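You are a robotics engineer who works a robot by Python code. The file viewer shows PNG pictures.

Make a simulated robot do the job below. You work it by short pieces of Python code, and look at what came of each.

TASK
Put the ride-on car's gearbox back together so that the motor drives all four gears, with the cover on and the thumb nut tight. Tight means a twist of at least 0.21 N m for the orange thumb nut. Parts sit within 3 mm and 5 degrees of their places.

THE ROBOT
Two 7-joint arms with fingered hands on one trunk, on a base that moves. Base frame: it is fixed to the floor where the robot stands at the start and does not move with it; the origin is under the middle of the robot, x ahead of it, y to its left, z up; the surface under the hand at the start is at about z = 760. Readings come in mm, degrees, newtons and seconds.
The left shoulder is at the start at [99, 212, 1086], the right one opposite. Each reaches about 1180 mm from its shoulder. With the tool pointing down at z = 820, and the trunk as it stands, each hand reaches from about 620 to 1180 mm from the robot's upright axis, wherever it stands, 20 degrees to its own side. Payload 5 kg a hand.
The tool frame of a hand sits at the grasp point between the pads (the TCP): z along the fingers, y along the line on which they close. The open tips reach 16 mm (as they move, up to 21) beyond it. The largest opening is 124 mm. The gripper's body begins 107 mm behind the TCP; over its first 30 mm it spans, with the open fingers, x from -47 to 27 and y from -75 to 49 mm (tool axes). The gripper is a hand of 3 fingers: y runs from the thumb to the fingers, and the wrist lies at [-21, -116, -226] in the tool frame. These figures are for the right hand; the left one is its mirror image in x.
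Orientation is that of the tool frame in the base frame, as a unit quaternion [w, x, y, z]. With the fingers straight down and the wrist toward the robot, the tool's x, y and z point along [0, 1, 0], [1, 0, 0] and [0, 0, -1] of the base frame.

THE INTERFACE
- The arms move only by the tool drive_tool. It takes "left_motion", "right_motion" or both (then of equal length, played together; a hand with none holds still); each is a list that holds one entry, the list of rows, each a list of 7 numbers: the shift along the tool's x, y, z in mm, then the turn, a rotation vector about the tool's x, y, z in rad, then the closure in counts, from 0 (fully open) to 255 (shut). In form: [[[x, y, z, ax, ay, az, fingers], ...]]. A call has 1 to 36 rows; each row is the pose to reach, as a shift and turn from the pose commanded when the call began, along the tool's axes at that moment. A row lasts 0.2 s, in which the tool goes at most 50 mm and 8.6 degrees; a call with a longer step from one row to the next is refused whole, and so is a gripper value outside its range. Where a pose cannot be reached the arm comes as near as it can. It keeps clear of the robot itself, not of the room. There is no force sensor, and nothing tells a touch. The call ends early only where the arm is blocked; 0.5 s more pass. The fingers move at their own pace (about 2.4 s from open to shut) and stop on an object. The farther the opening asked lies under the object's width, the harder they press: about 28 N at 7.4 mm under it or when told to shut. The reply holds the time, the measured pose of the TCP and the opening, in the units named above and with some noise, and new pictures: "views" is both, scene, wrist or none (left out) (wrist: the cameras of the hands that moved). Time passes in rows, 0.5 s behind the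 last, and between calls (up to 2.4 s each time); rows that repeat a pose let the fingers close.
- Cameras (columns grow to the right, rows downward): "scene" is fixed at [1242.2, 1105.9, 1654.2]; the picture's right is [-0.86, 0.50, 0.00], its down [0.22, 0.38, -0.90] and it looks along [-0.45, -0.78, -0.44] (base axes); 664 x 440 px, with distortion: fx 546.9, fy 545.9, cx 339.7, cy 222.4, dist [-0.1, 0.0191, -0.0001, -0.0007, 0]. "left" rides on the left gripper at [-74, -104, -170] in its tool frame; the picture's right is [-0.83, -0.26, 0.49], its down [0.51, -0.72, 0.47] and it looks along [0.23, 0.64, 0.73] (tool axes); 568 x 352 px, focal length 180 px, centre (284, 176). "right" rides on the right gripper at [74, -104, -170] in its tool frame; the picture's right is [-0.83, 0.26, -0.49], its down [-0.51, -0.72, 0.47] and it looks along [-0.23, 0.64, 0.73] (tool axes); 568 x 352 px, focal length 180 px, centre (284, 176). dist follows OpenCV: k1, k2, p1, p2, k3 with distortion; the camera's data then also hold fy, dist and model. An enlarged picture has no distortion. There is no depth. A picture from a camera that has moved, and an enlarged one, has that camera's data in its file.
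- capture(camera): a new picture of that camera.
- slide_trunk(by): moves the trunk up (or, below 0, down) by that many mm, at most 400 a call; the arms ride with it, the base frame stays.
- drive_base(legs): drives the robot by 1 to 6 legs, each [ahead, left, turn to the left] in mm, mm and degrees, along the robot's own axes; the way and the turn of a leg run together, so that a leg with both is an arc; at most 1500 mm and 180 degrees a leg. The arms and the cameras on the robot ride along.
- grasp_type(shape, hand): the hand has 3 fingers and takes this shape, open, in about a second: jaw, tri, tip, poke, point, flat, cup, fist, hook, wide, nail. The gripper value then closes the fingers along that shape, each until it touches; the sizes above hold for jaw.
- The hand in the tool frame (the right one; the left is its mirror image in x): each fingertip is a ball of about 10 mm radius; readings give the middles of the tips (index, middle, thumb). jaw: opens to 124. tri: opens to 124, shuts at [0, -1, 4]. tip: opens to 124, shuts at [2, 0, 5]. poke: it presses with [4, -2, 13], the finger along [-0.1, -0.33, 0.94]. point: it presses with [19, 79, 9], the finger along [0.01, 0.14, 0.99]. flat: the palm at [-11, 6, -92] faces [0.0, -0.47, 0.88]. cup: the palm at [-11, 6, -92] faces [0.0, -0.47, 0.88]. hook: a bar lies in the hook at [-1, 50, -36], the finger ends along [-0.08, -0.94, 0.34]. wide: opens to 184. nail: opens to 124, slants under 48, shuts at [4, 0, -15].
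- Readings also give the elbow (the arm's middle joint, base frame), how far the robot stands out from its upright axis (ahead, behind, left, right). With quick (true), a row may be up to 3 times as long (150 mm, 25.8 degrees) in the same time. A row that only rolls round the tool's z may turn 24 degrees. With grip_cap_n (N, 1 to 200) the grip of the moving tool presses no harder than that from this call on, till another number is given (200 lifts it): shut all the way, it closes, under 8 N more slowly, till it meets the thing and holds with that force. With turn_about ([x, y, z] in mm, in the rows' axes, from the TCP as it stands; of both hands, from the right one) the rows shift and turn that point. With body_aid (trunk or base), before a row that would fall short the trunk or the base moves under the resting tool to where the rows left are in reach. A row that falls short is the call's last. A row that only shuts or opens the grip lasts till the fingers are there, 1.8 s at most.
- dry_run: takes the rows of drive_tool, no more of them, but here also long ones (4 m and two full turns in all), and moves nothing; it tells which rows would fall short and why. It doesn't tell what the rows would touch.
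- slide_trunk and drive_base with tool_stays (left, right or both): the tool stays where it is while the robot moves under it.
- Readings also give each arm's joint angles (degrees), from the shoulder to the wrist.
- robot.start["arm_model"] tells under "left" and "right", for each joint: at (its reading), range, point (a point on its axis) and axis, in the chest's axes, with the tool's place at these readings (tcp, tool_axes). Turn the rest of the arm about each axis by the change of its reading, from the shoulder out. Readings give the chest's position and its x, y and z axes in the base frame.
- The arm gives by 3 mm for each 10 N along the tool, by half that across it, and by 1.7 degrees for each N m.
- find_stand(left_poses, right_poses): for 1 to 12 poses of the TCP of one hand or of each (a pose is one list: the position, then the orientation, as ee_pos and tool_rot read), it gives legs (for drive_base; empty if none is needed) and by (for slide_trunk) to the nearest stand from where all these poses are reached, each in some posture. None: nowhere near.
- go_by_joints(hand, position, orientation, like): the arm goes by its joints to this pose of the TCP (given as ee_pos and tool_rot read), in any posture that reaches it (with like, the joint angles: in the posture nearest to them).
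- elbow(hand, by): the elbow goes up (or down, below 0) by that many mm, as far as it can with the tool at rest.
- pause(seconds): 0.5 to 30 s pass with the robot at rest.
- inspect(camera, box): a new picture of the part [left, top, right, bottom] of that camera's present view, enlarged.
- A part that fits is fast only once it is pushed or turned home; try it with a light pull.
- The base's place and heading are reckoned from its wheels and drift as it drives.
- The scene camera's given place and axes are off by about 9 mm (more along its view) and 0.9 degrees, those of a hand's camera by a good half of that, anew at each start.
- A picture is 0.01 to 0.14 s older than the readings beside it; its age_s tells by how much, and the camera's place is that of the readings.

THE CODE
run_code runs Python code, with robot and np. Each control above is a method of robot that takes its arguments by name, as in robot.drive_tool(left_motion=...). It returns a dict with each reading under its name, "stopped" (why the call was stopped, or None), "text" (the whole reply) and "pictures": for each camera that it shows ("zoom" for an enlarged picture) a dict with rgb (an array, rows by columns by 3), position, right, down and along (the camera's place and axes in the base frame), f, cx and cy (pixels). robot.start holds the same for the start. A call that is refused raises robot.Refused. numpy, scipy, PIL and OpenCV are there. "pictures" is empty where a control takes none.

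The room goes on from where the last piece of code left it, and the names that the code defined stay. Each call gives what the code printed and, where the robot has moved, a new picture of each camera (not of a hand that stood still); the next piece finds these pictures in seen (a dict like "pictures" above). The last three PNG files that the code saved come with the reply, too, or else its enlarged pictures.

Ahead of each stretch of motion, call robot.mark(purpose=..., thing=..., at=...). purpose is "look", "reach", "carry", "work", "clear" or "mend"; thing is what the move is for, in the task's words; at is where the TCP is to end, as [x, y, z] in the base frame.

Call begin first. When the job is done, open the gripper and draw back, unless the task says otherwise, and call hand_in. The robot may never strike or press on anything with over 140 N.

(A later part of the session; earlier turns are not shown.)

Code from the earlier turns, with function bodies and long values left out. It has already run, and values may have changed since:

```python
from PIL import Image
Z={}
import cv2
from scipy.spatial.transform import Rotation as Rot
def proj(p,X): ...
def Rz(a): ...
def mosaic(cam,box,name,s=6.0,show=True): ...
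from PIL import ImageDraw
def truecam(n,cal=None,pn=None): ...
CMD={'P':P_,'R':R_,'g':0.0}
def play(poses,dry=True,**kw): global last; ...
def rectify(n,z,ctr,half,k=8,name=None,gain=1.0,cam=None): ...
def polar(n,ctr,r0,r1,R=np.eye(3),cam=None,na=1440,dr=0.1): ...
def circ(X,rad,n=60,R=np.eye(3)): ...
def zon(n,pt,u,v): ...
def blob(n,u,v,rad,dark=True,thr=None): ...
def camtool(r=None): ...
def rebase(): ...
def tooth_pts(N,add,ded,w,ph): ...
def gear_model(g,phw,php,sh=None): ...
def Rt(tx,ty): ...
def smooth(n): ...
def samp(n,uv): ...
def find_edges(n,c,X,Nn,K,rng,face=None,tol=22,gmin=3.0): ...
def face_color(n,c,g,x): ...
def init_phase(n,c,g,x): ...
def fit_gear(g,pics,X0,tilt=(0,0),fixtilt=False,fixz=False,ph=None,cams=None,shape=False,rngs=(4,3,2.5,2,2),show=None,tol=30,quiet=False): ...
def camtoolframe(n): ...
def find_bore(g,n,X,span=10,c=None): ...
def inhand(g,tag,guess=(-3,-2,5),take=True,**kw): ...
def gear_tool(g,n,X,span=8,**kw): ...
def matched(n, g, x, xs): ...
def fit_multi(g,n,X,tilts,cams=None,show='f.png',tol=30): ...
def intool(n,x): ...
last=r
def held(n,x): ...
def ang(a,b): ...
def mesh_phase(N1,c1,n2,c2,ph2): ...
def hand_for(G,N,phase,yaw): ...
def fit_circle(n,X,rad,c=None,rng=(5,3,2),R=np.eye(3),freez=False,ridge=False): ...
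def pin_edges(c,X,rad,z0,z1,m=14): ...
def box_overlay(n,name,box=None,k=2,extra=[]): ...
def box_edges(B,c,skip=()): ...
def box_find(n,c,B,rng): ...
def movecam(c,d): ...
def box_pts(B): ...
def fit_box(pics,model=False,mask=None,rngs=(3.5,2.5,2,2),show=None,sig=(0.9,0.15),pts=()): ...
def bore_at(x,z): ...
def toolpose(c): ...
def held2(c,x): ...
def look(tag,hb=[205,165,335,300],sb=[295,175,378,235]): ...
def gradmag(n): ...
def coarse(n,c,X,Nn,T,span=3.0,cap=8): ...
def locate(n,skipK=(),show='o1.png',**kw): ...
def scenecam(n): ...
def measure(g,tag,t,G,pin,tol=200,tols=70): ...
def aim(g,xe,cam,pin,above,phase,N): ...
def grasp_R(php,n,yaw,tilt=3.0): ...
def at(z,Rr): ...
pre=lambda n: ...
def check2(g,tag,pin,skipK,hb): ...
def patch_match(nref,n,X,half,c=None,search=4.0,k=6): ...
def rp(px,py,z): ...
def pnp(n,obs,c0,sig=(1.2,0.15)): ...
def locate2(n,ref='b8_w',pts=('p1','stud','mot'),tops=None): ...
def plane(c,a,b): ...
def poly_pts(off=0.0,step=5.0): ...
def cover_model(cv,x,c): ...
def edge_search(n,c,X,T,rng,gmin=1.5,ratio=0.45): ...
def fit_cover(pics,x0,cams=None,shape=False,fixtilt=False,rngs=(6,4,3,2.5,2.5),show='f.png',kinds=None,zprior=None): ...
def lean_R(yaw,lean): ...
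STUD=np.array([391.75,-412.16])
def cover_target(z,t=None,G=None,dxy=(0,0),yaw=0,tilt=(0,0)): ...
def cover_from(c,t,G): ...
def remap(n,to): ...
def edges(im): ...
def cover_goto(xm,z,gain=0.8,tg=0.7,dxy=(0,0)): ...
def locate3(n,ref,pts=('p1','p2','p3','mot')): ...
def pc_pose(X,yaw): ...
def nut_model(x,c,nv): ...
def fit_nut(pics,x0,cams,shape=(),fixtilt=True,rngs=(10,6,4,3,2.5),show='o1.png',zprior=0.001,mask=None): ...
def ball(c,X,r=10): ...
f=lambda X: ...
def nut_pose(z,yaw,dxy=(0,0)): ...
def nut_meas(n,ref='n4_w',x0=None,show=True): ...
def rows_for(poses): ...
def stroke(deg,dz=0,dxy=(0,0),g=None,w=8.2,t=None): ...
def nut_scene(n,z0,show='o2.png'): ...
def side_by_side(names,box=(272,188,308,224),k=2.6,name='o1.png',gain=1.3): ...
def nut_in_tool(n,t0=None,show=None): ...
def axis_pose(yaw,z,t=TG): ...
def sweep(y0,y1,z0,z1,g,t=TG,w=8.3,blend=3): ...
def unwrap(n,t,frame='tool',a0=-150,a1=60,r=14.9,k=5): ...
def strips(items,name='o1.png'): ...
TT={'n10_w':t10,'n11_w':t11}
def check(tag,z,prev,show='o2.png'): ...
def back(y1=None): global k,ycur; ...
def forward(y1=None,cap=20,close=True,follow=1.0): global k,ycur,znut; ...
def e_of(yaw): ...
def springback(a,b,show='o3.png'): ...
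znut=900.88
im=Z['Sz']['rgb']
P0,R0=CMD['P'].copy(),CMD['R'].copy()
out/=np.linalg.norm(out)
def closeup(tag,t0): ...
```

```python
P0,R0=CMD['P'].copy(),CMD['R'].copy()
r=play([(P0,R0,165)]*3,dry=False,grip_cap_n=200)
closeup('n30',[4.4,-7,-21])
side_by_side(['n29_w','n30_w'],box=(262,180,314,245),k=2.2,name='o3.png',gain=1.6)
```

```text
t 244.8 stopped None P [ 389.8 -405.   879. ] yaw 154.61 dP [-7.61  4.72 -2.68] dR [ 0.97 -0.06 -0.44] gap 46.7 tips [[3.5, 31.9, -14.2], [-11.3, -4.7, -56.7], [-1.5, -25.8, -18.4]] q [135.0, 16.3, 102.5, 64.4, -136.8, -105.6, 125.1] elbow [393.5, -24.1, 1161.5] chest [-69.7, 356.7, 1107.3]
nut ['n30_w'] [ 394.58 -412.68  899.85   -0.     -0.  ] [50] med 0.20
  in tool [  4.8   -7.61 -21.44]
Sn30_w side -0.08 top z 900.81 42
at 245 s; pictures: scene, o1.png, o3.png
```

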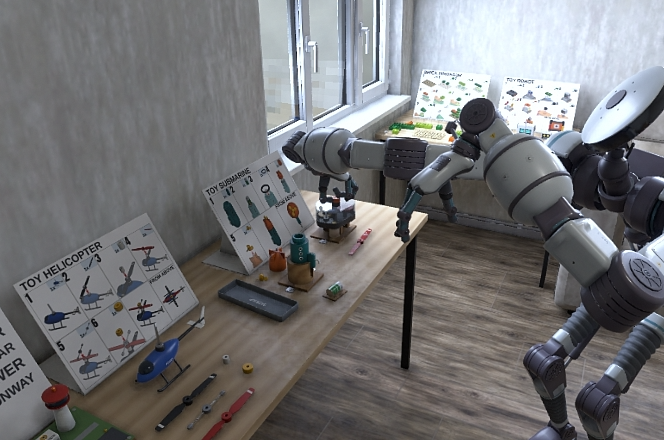

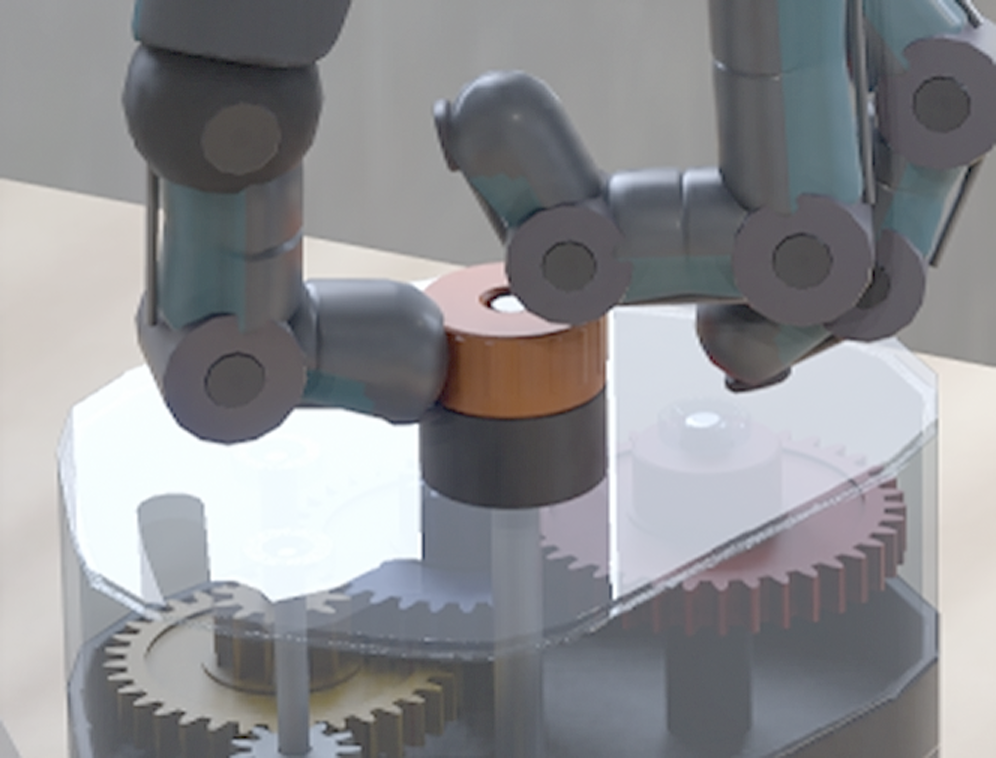

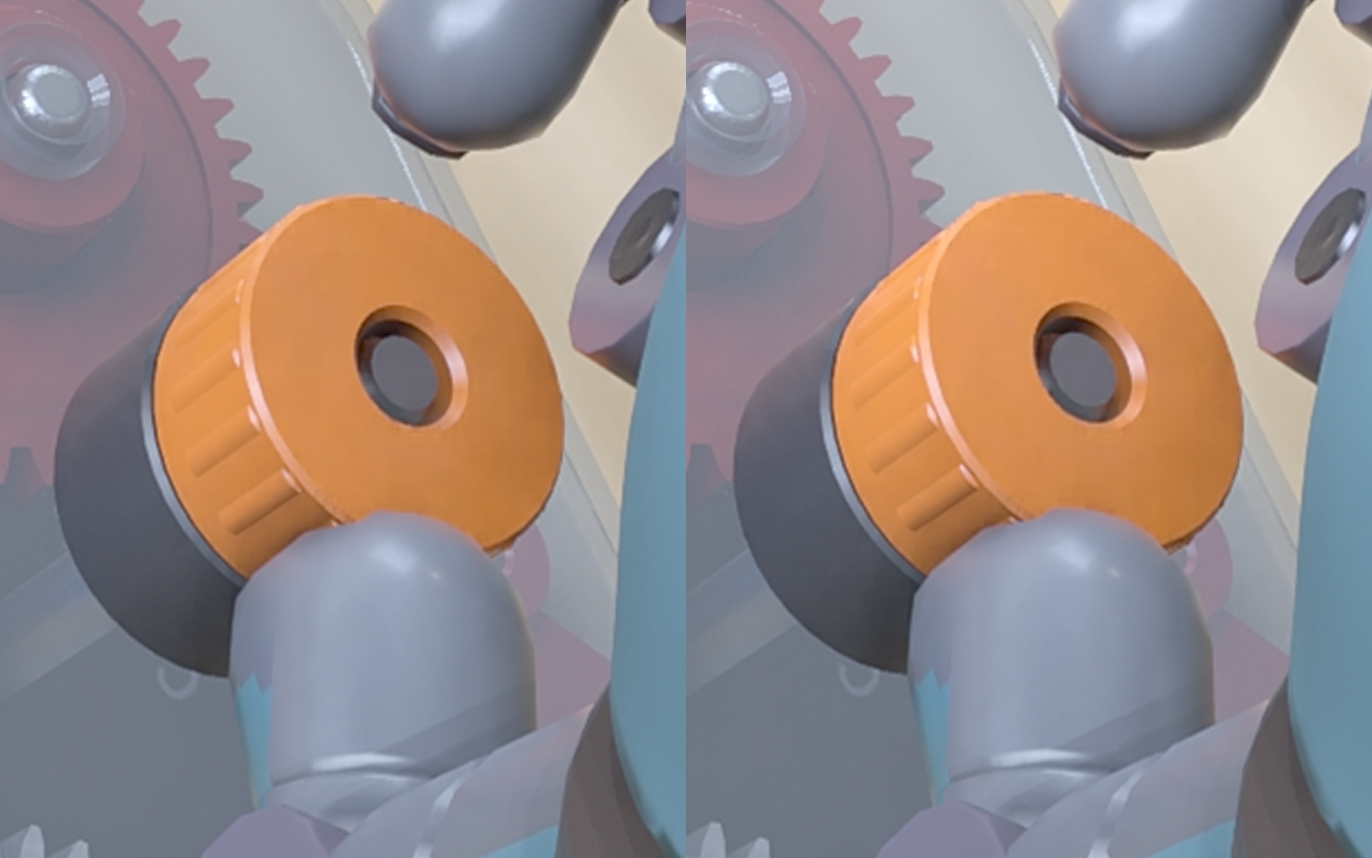

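```python
P0,R0=CMD['P'].copy(),CMD['R'].copy(); W=np.array([407.5,-414.6,887.5])
def swivel(degs,W,g=165):
    P0,R0=CMD['P'].copy(),CMD['R'].copy(); return [(W+Rz(a)@(P0-W),Rz(a)@R0,g) for a in degs]
ps=swivel((3,8,13,18,22),W)
robot.mark(purpose='mend',thing='orange thumb nut',at=[float(v) for v in ps[-1][0]])
r=play(ps,dry=True)
closeup('n31',[0,-5,-21])
side_by_side(['n30_w','n31_w'],box=(262,175,322,245),k=2.0,name='o3.png',gain=1.6)
```

```text
dry: every row is in reach
right fingertips at the last pose, as now bent (base frame): [[366.0, -415.0, 897.0], [406.0, -402.0, 937.0], [424.0, -414.0, 897.0]]
t 246.3 stopped None P [ 386.3 -413.1  879. ] yaw 176.62 dP [-10.02   0.75  -2.68] dR [ 0.98  0.46 -0.43] gap 47.0 tips [[3.5, 31.9, -14.2], [-11.3, -4.7, -56.7], [-1.5, -28.8, -18.0]] q [136.2, 10.7, 102.8, 71.5, -143.5, -91.5, 106.6] elbow [405.7, 22.6, 1164.4] chest [-68.1, 355.0, 1104.0]
nut ['n31_w'] [ 396.55 -413.4   900.07   -0.     -0.  ] [47] med 0.22
  in tool [ -0.75  -7.39 -20.84]
Sn31_w side 0.08 top z 900.81 58
at 246 s; pictures: scene, right, o1.png, o3.png
```

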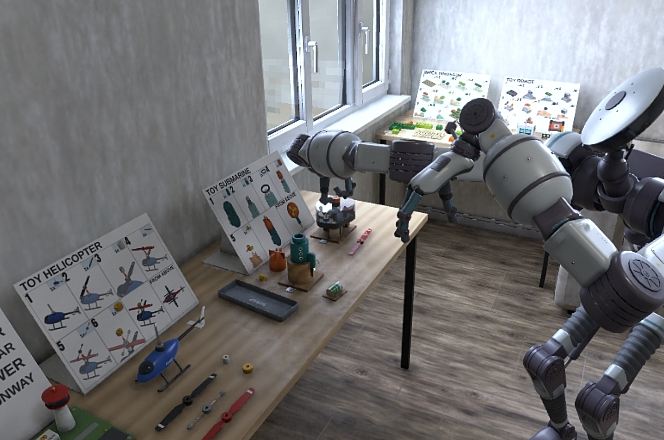

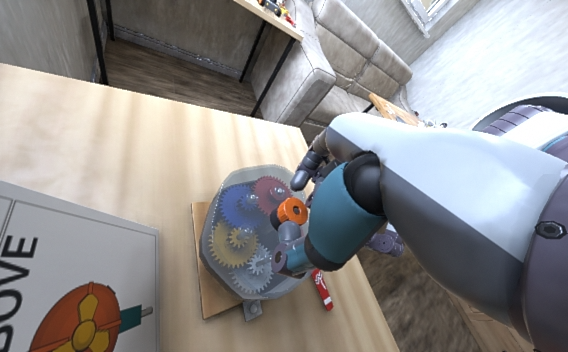

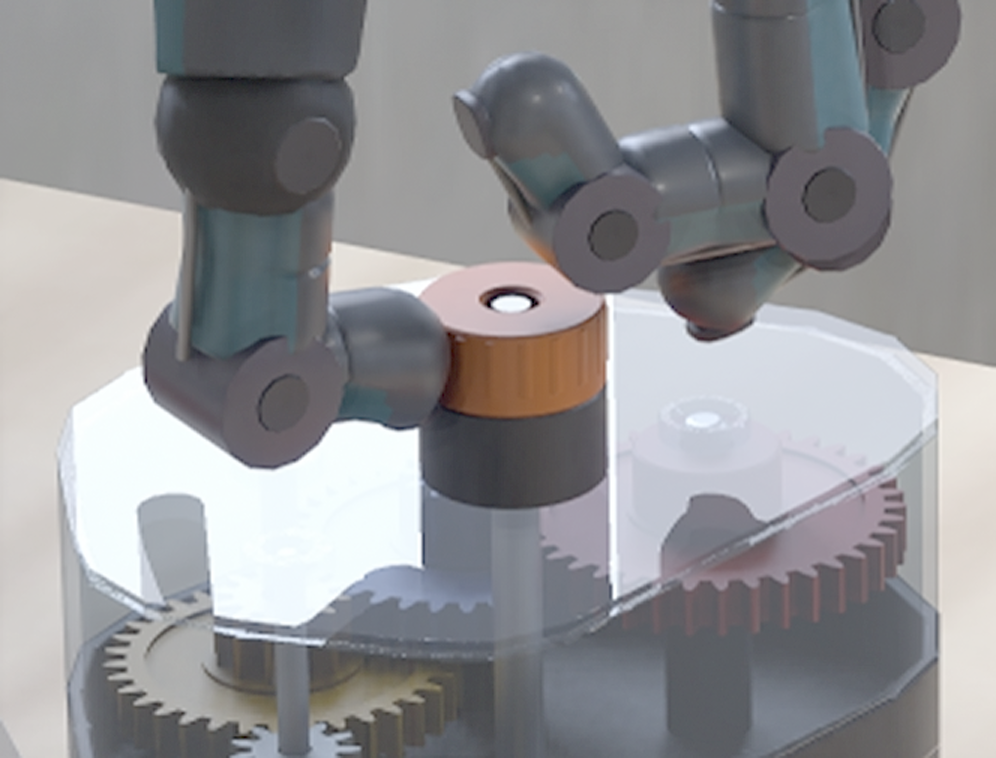

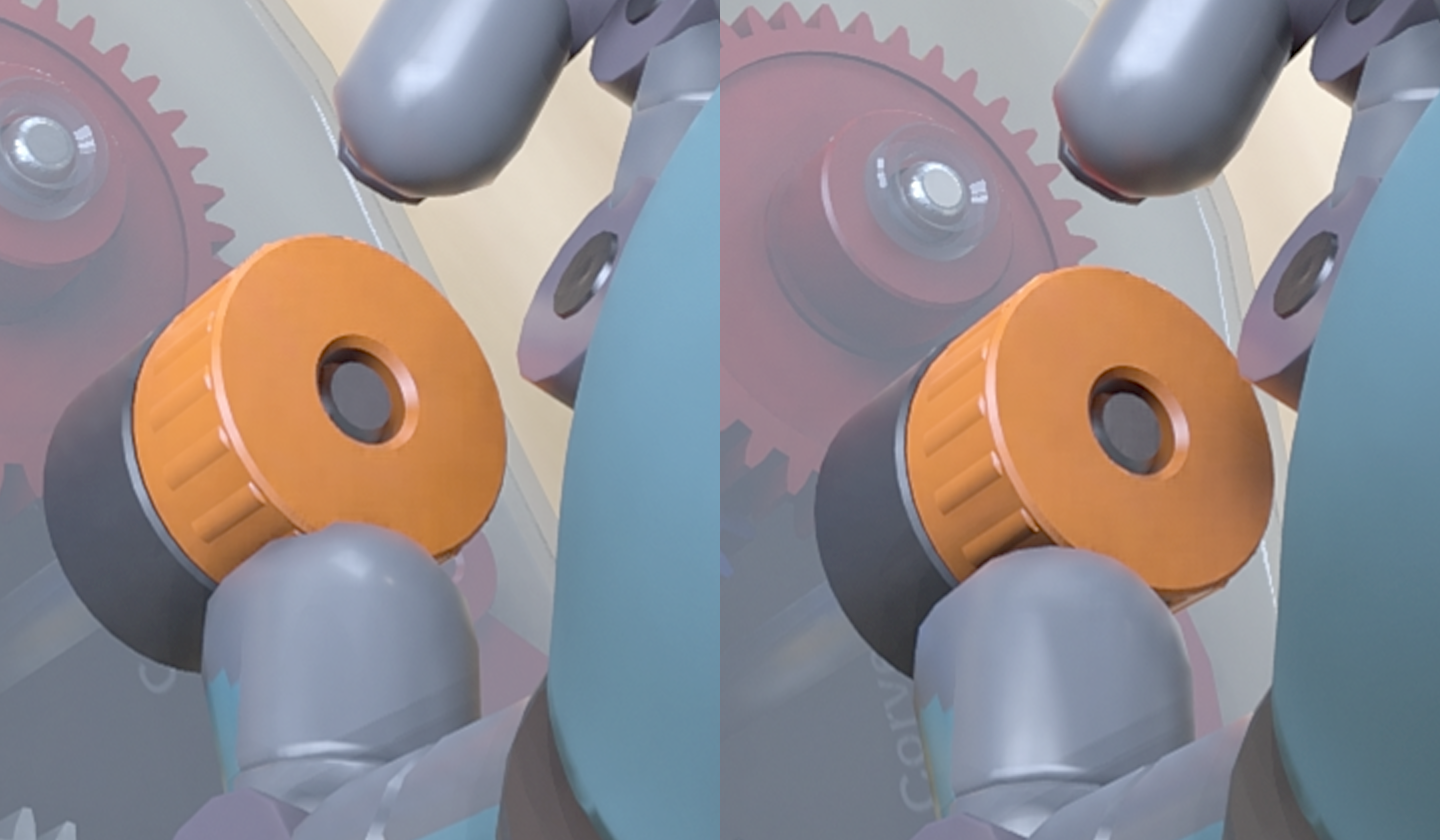

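```python
P0,R0=CMD['P'].copy(),CMD['R'].copy(); u=-R0[:,1].copy(); u[2]=0; u/=np.linalg.norm(u); ax=np.cross(u,[0,0,1.]); W=np.r_[STUD+[3,-1]+12.5*u[:2],887.5]
ps=[]
for s in (0.12,0.3,0.5,0.7,0.88,1.0):
    D=Rot.from_rotvec(ax*np.radians(12*s)).as_matrix(); ps.append((W+D@(P0-W)+[0,0,6*s],D@R0,165))
print([ (P+R@np.array([3.5,31.9,-3]))[2].round(1) for P,R,g in ps])
robot.mark(purpose='mend',thing='orange thumb nut',at=[float(v) for v in ps[-1][0]])
r=play(ps,dry=True)
mosaic('right',[230,160,330,260],'n32_w',show=False); mosaic('scene',[305,175,368,235],'Sn32_w',s=8,show=False); nut_scene('Sn32_w',900.86,None)
def zoomS(name='o1.png'):
    mosaic('scene',[322,190,348,212],'Sz',s=25,show=False); im=Z['Sz']['rgb']; Image.fromarray(cv2.resize((255*(im/255.)**(1/2.0)).astype(np.uint8),None,fx=1.5,fy=1.5,interpolation=cv2.INTER_CUBIC)).save(name)
zoomS(); side_by_side(['n31_w','n32_w'],box=(262,175,322,245),k=2.0,name='o3.png',gain=1.6)
```

```text
[np.float64(886.0), np.float64(885.5), np.float64(884.9), np.float64(884.3), np.float64(883.8), np.float64(883.5)]
dry: every row is in reach
right fingertips at the last pose, as now bent (base frame): [[364.0, -415.0, 894.0], [395.0, -402.0, 941.0], [423.0, -414.0, 905.0]]
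t 248.0 stopped None P [ 388.8 -413.4  875.4] yaw 176.17 dP [ -8.96   0.53 -10.14] dR [ 1.37  0.93 -0.63] gap 47.0 tips [[3.5, 31.9, -14.2], [-11.3, -4.7, -56.7], [-0.7, -28.0, -17.3]] q [139.9, 10.0, 104.1, 78.7, -136.0, -83.9, 103.1] elbow [400.5, 25.9, 1204.4] chest [-68.1, 354.3, 1109.7]
Sn32_w side -0.11 top z 900.82 59
at 248 s; pictures: scene, right, o1.png, o3.png
```

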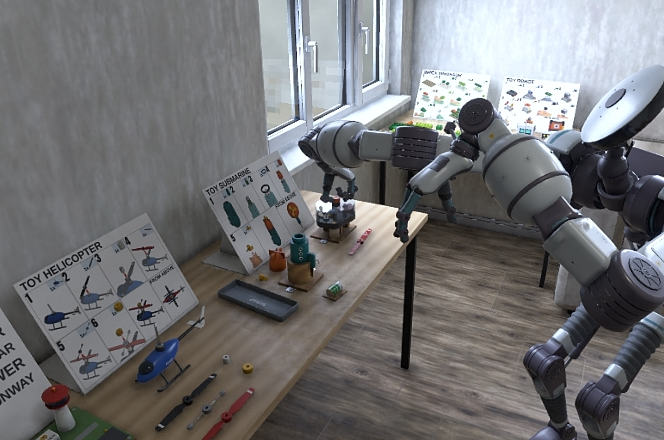

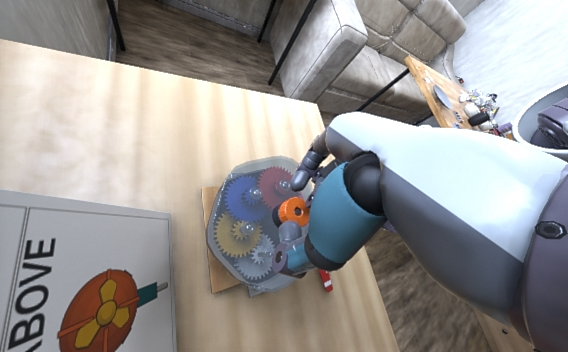

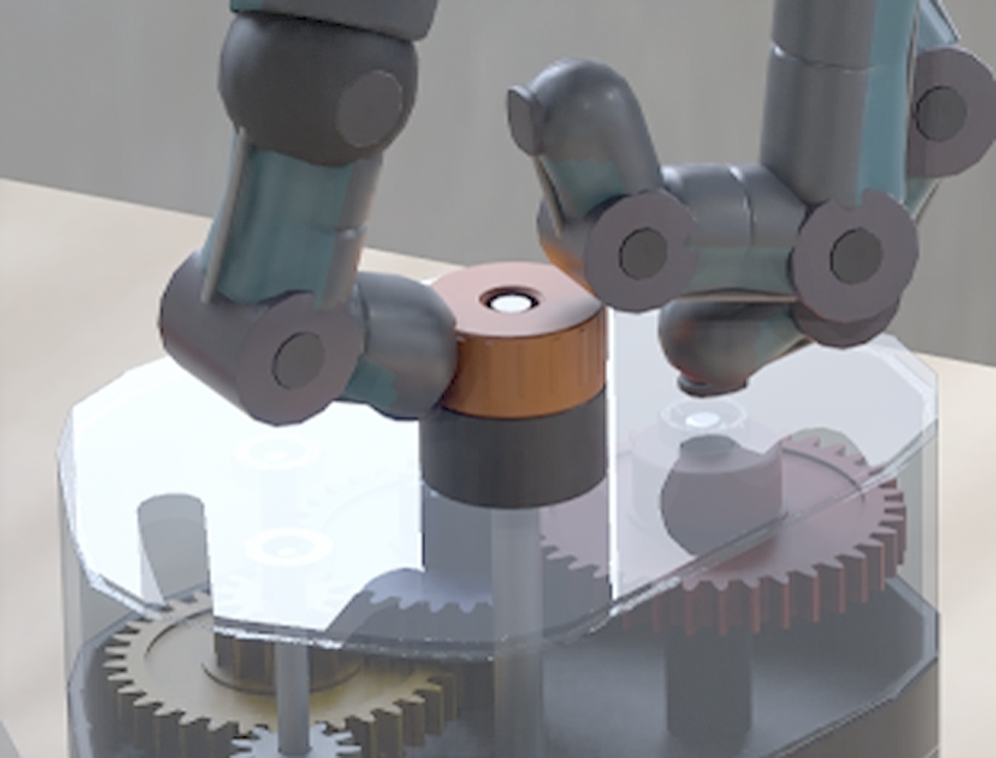

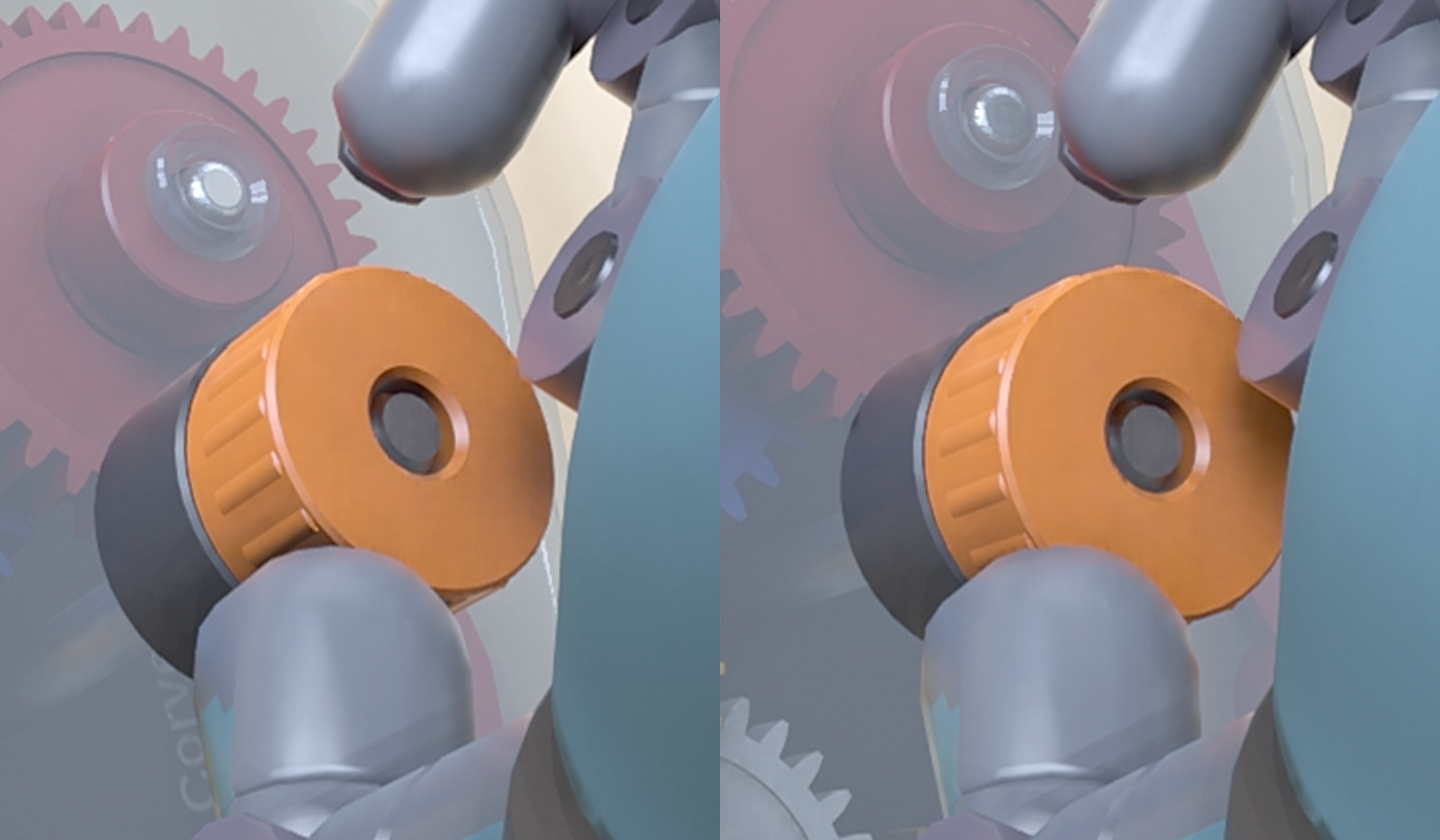

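```python
def wiggle(deg,dtilt=0,dz=0,dout=0,g=165,n=None):
    P0,R0=CMD['P'].copy(),CMD['R'].copy(); u=-R0[:,1].copy(); u[2]=0; u/=np.linalg.norm(u); ax=np.cross(u,[0,0,1.])
    n=n or int(np.ceil(max(abs(deg),abs(dtilt))/6.5))+1; wt=np.ones(n); wt[[0,-1]]=0.6; out=[]
    for s in np.cumsum(wt)/wt.sum():
        Y=Rz(deg*s); D=Y@Rot.from_rotvec(ax*np.radians(dtilt*s)).as_matrix(); out.append((W+D@(P0-W)+[0,0,dz*s]+Y@u*dout*s,D@R0,g))
    return out
print(W)
ps=wiggle(24,dtilt=-3,dz=-5)
robot.mark(purpose='mend',thing='orange thumb nut',at=[float(v) for v in ps[-1][0]])
r=play(ps,dry=True)
def snap(tag,prev):
    mosaic('right',[230,160,330,260],tag+'_w',show=False); mosaic('scene',[305,175,368,235],'S'+tag+'_w',s=8,show=False); nut_scene('S'+tag+'_w',900.86,None)
    zoomS(); Z['Sz'+tag]=Z['Sz']; side_by_side([prev+'_w',tag+'_w'],box=(262,175,322,245),k=2.0,name='o3.png',gain=1.6)
snap('n33','n32')
```

```text
[ 407.23 -413.81  887.5 ]
dry: every row is in reach
right fingertips at the last pose, as now bent (base frame): [[369.0, -432.0, 891.0], [394.0, -407.0, 937.0], [423.0, -407.0, 899.0]]
t 249.6 stopped None P [ 398.8 -417.9  880.8] yaw -159.20 dP [ 0.26 -0.1  -0.24] dR [-0.08  0.3  -0.19] gap 44.5 tips [[3.5, 31.9, -14.2], [-11.3, -4.7, -56.7], [3.0, -33.9, -16.3]] q [141.5, 5.8, 105.3, 83.5, -140.4, -69.7, 84.2] elbow [406.4, 58.4, 1213.4] chest [-68.0, 354.4, 1107.1]
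Sn33_w side 0.04 top z 900.84 76
at 250 s; pictures: scene, right, o1.png, o3.png
```

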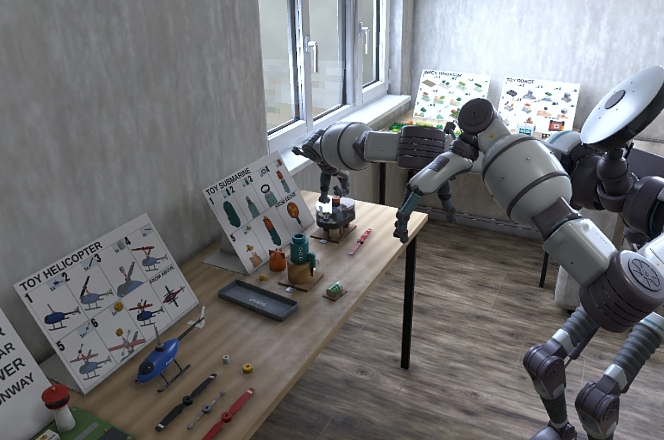

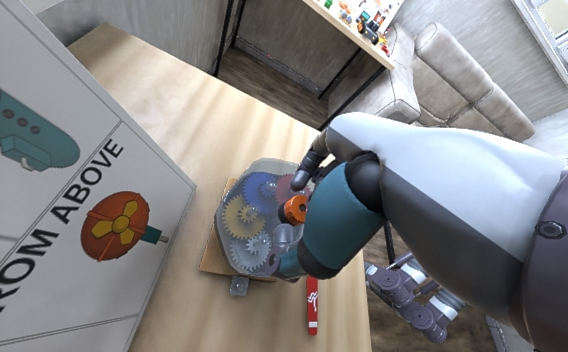

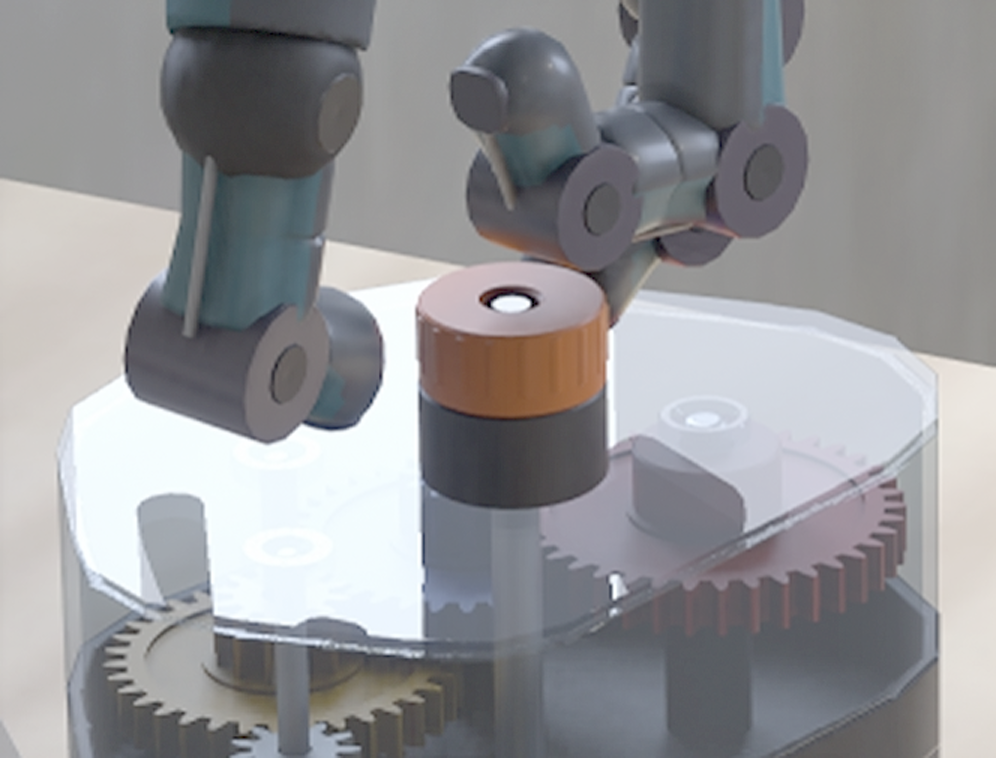

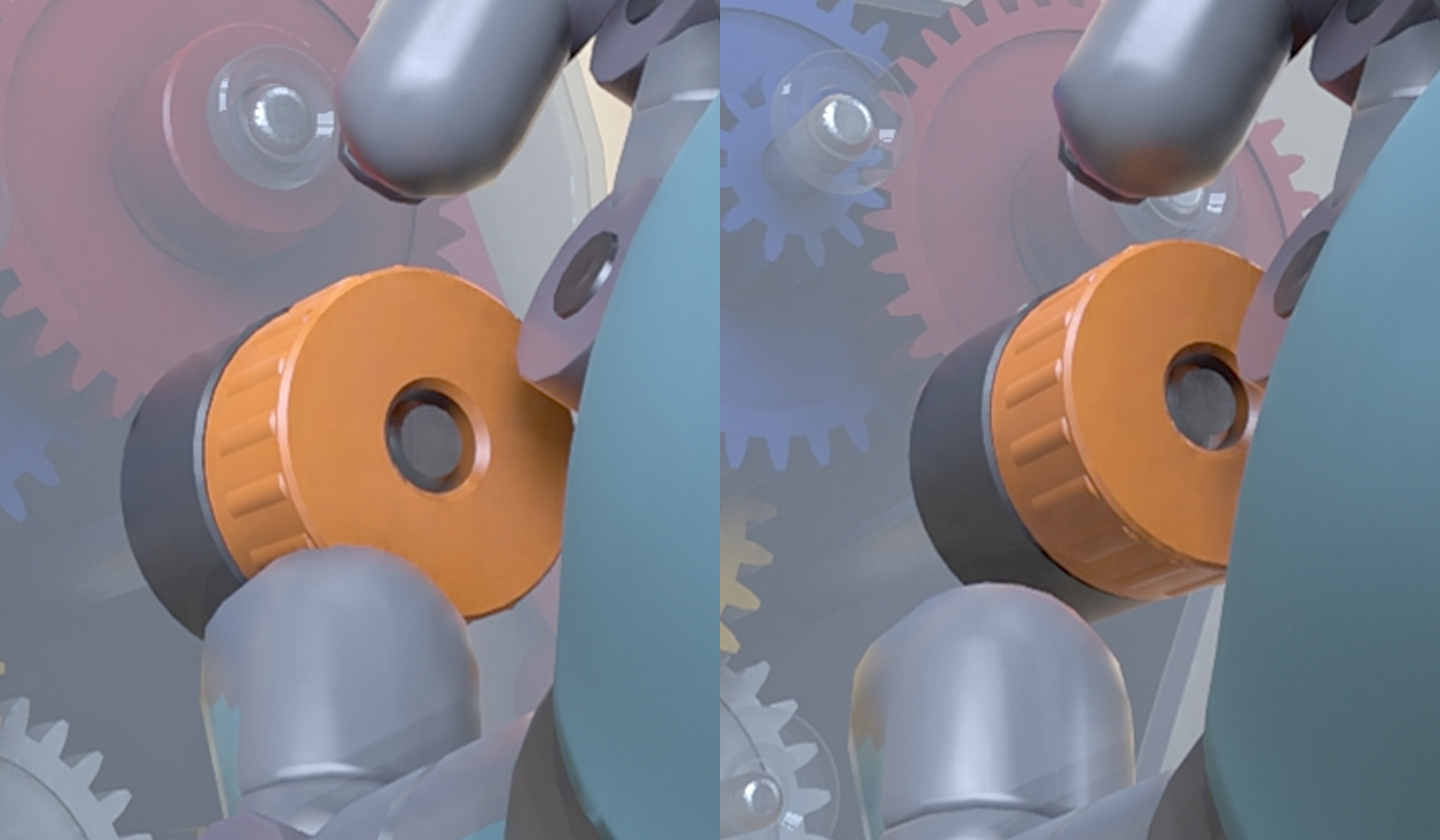

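```python
def unwrap_world(n,c,X0,a0,a1,r=14.9,k=8):
    a=np.radians(np.arange(a0,a1,1/k)); h=np.arange(-1,14,0.14)
    X=X0+np.stack([r*np.cos(a)[None]+0*h[:,None],r*np.sin(a)[None]+0*h[:,None],-h[:,None]+0*a[None]],-1)
    u=proj(c,X.reshape(-1,3)).reshape(len(h),len(a),2).astype(np.float32); return cv2.remap(Z[n]['rgb'],u[...,0],u[...,1],cv2.INTER_CUBIC)
def show_strips(items,a0,a1,name,k=8):
    ims=[]
    for lab,im in items:
        g=im.astype(np.float32)[...,0]+3; g=g/cv2.GaussianBlur(g,(0,0),25); g=np.clip(128+(g-1)*700,0,255).astype(np.uint8)
        I=Image.fromarray(g).convert('RGB'); dr=ImageDraw.Draw(I); dr.text((3,23),lab,fill=(255,255,0))
        for a in range(a0,a1,20): dr.line([(a-a0)*k,0,(a-a0)*k,200],fill=(0,255,0)); dr.text(((a-a0)*k+3,10),str(a),fill=(0,255,0))
        ims.append(np.array(I))
    Image.fromarray(np.vstack(ims)).save(name)
tags=['n22','n23','n24','n25','n26','n27','n28','n29','n31','n32','n33']
show_strips([(t,unwrap_world('S'+t+'_w',scenecam('S'+t+'_w'),np.r_[STUD,900.86],0,140)) for t in tags],0,140,'o1.png')
items=[]
for t,t0 in (('n24',None),('n25',None),('n26',None),('n27',None),('n28',[4.75,-12.26,-19.97]),('n29',None),('n31',None),('n32',[-1,-9,-22]),('n33',[-5,-2,-20])):
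    n=t+'_w'; c=truecam(n); P,R=toolpose(c); t0=TT[n] if t0 is None else np.array(t0,float)
    xa=fit_nut([n],np.r_[P+R@t0,0,0],{n:c},rngs=(14,10,6,4,3,2.5),mask=lambda n,E,K:K!=1,fixtilt=True,show=None)
    items.append((t,unwrap_world(n,c,xa[:3],-120,20)))
show_strips(items,-120,20,'o2.png')
```

```text
nut ['n24_w'] [ 395.52 -413.48  900.19   -0.      0.  ] [46] med 0.14
nut ['n25_w'] [ 394.66 -413.69  900.34   -0.      0.  ] [56] med 0.18
nut ['n26_w'] [ 395.12 -411.92  901.02   -0.     -0.  ] [52] med 0.23
nut ['n27_w'] [ 396.19 -413.11  900.43   -0.     -0.  ] [43] med 0.30
nut ['n28_w'] [ 396.02 -413.64  899.85   -0.     -0.  ] [51] med 0.24
nut ['n29_w'] [ 394.53 -412.68  899.94   -0.     -0.  ] [51] med 0.19
nut ['n31_w'] [ 396.55 -413.4   900.07   -0.     -0.  ] [47] med 0.22
nut ['n32_w'] [ 394.26 -412.64  900.75   -0.     -0.  ] [40] med 0.28
nut ['n33_w'] [ 393.48 -411.08  899.88   -0.     -0.  ] [37] med 0.17
at 250 s; pictures: o1.png, o2.png
```

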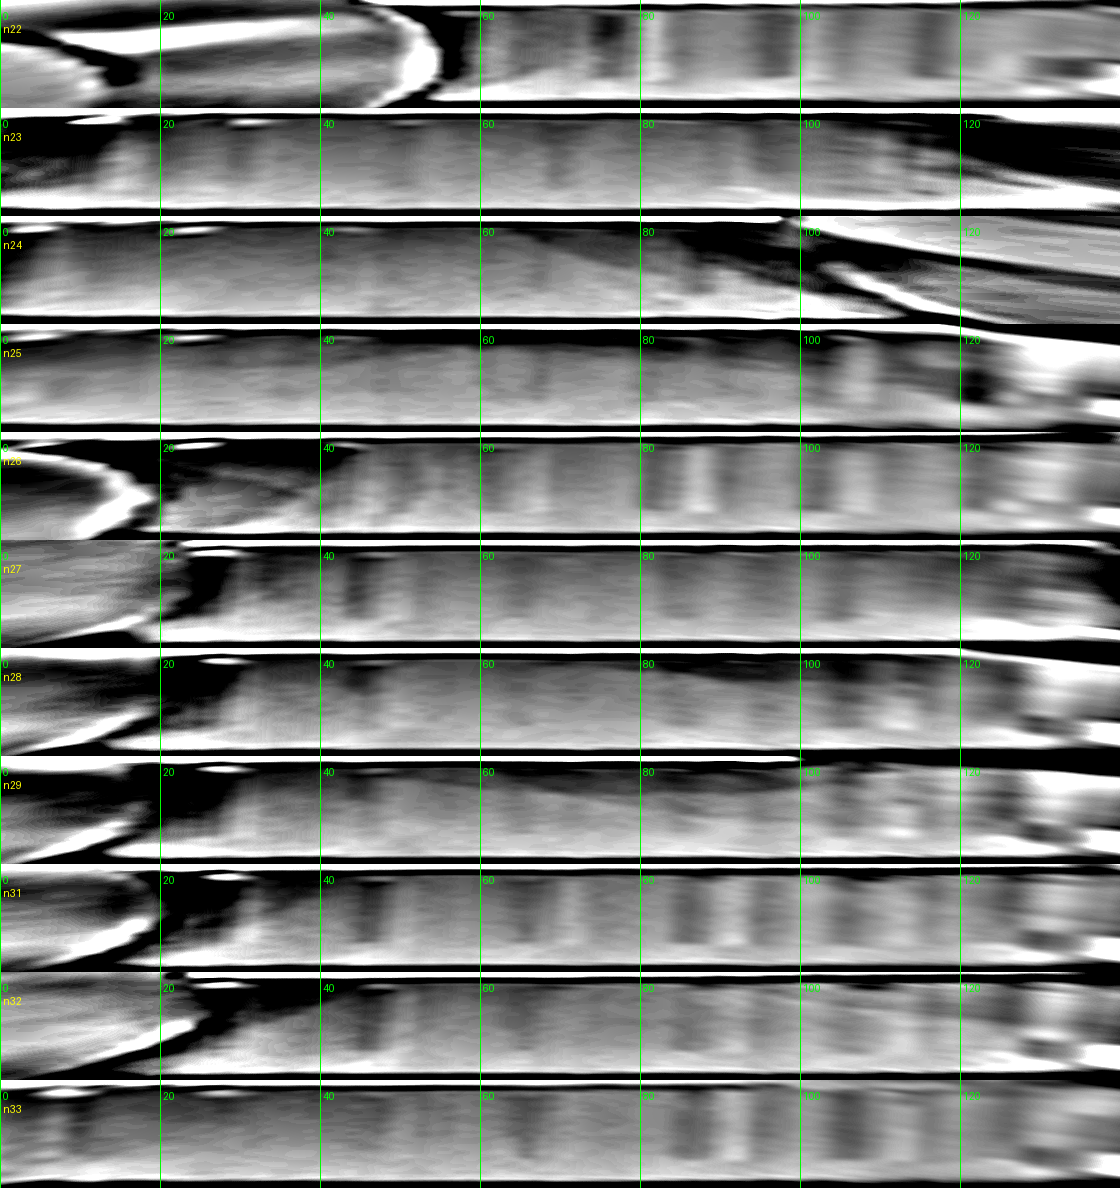

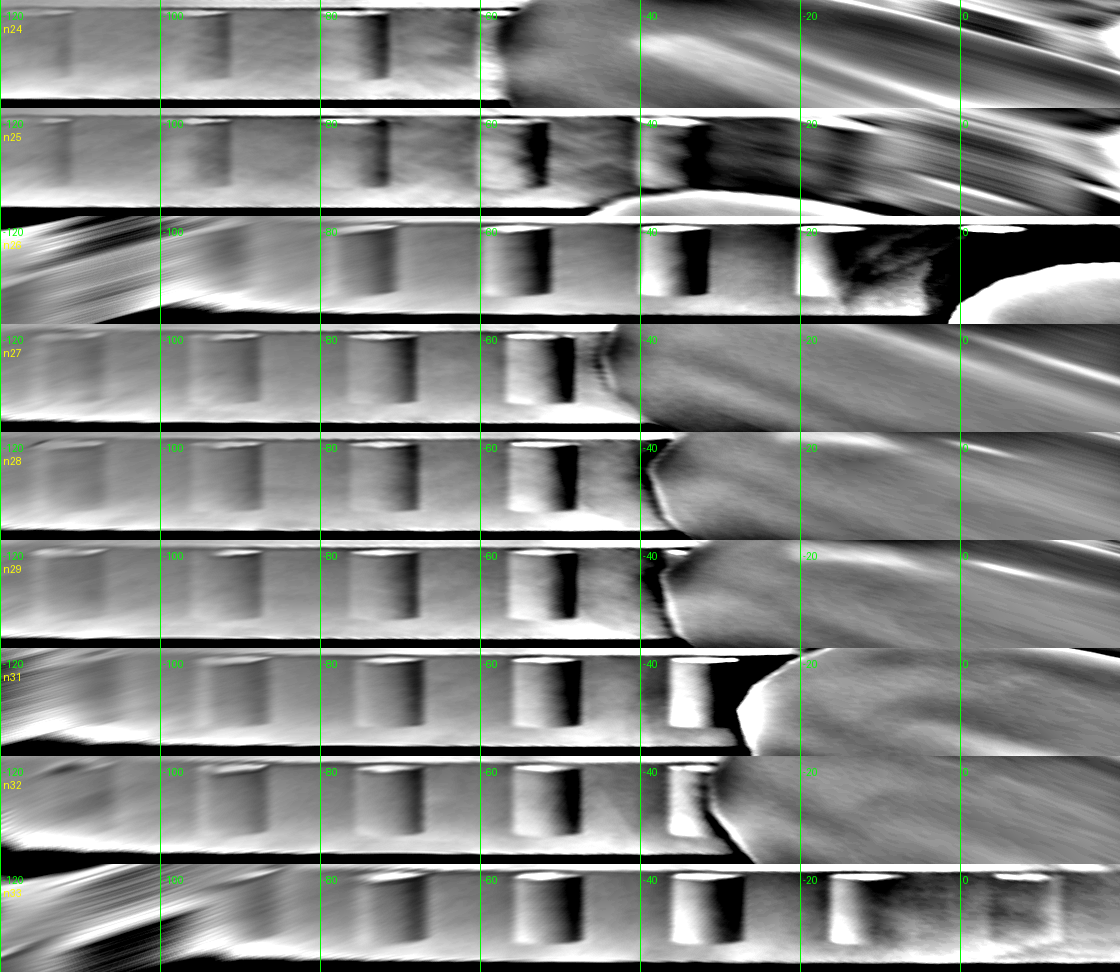

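```python
def top_view(n,t0=None,k=25):
    c=truecam(n); P,R=toolpose(c); t0=TT[n] if t0 is None else np.array(t0,float)
    xa=fit_nut([n],np.r_[P+R@t0,0,0],{n:c},rngs=(14,10,6,4,3,2.5),mask=lambda n,E,K:K!=1,fixtilt=True,show=None)
    s=np.arange(-16.5,16.5,1/k); X=xa[:3]+np.stack([s[None]+0*s[:,None],-s[:,None]+0*s[None],0.45+0*s[None]+0*s[:,None]],-1)
    u=proj(c,X.reshape(-1,3)).reshape(len(s),len(s),2).astype(np.float32); return cv2.remap(Z[n]['rgb'],u[...,0],u[...,1],cv2.INTER_CUBIC)
TV={t:top_view(t+'_w',t0) for t,t0 in (('n24',None),('n25',None),('n26',None),('n27',None),('n28',[4.75,-12.26,-19.97]),('n31',None))}
def enh(im):
    g=im.astype(np.float32)[...,:2].sum(2); g=cv2.GaussianBlur(g,(0,0),3)/cv2.GaussianBlur(g,(0,0),22); return np.clip(128+(g-1)*6000,0,255).astype(np.uint8)
ks=list(TV)
Image.fromarray(cv2.resize(np.vstack([np.hstack([enh(TV[t]) for t in ks[:3]]),np.hstack([enh(TV[t]) for t in ks[3:]])]),None,fx=0.7,fy=0.7,interpolation=cv2.INTER_AREA)).save('o1.png')
Image.fromarray(cv2.resize(np.vstack([np.hstack([TV[t] for t in ks[:3]]),np.hstack([TV[t] for t in ks[3:]])]),None,fx=0.7,fy=0.7,interpolation=cv2.INTER_AREA)).save('o2.png')
```

```text
nut ['n24_w'] [ 395.52 -413.48  900.19   -0.      0.  ] [46] med 0.14
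nut ['n25_w'] [ 394.66 -413.69  900.34   -0.      0.  ] [56] med 0.18
nut ['n26_w'] [ 395.12 -411.92  901.02   -0.     -0.  ] [52] med 0.23
nut ['n27_w'] [ 396.19 -413.11  900.43   -0.     -0.  ] [43] med 0.30
nut ['n28_w'] [ 396.02 -413.64  899.85   -0.     -0.  ] [51] med 0.24
nut ['n31_w'] [ 396.55 -413.4   900.07   -0.     -0.  ] [47] med 0.22
at 250 s; pictures: o1.png, o2.png
```

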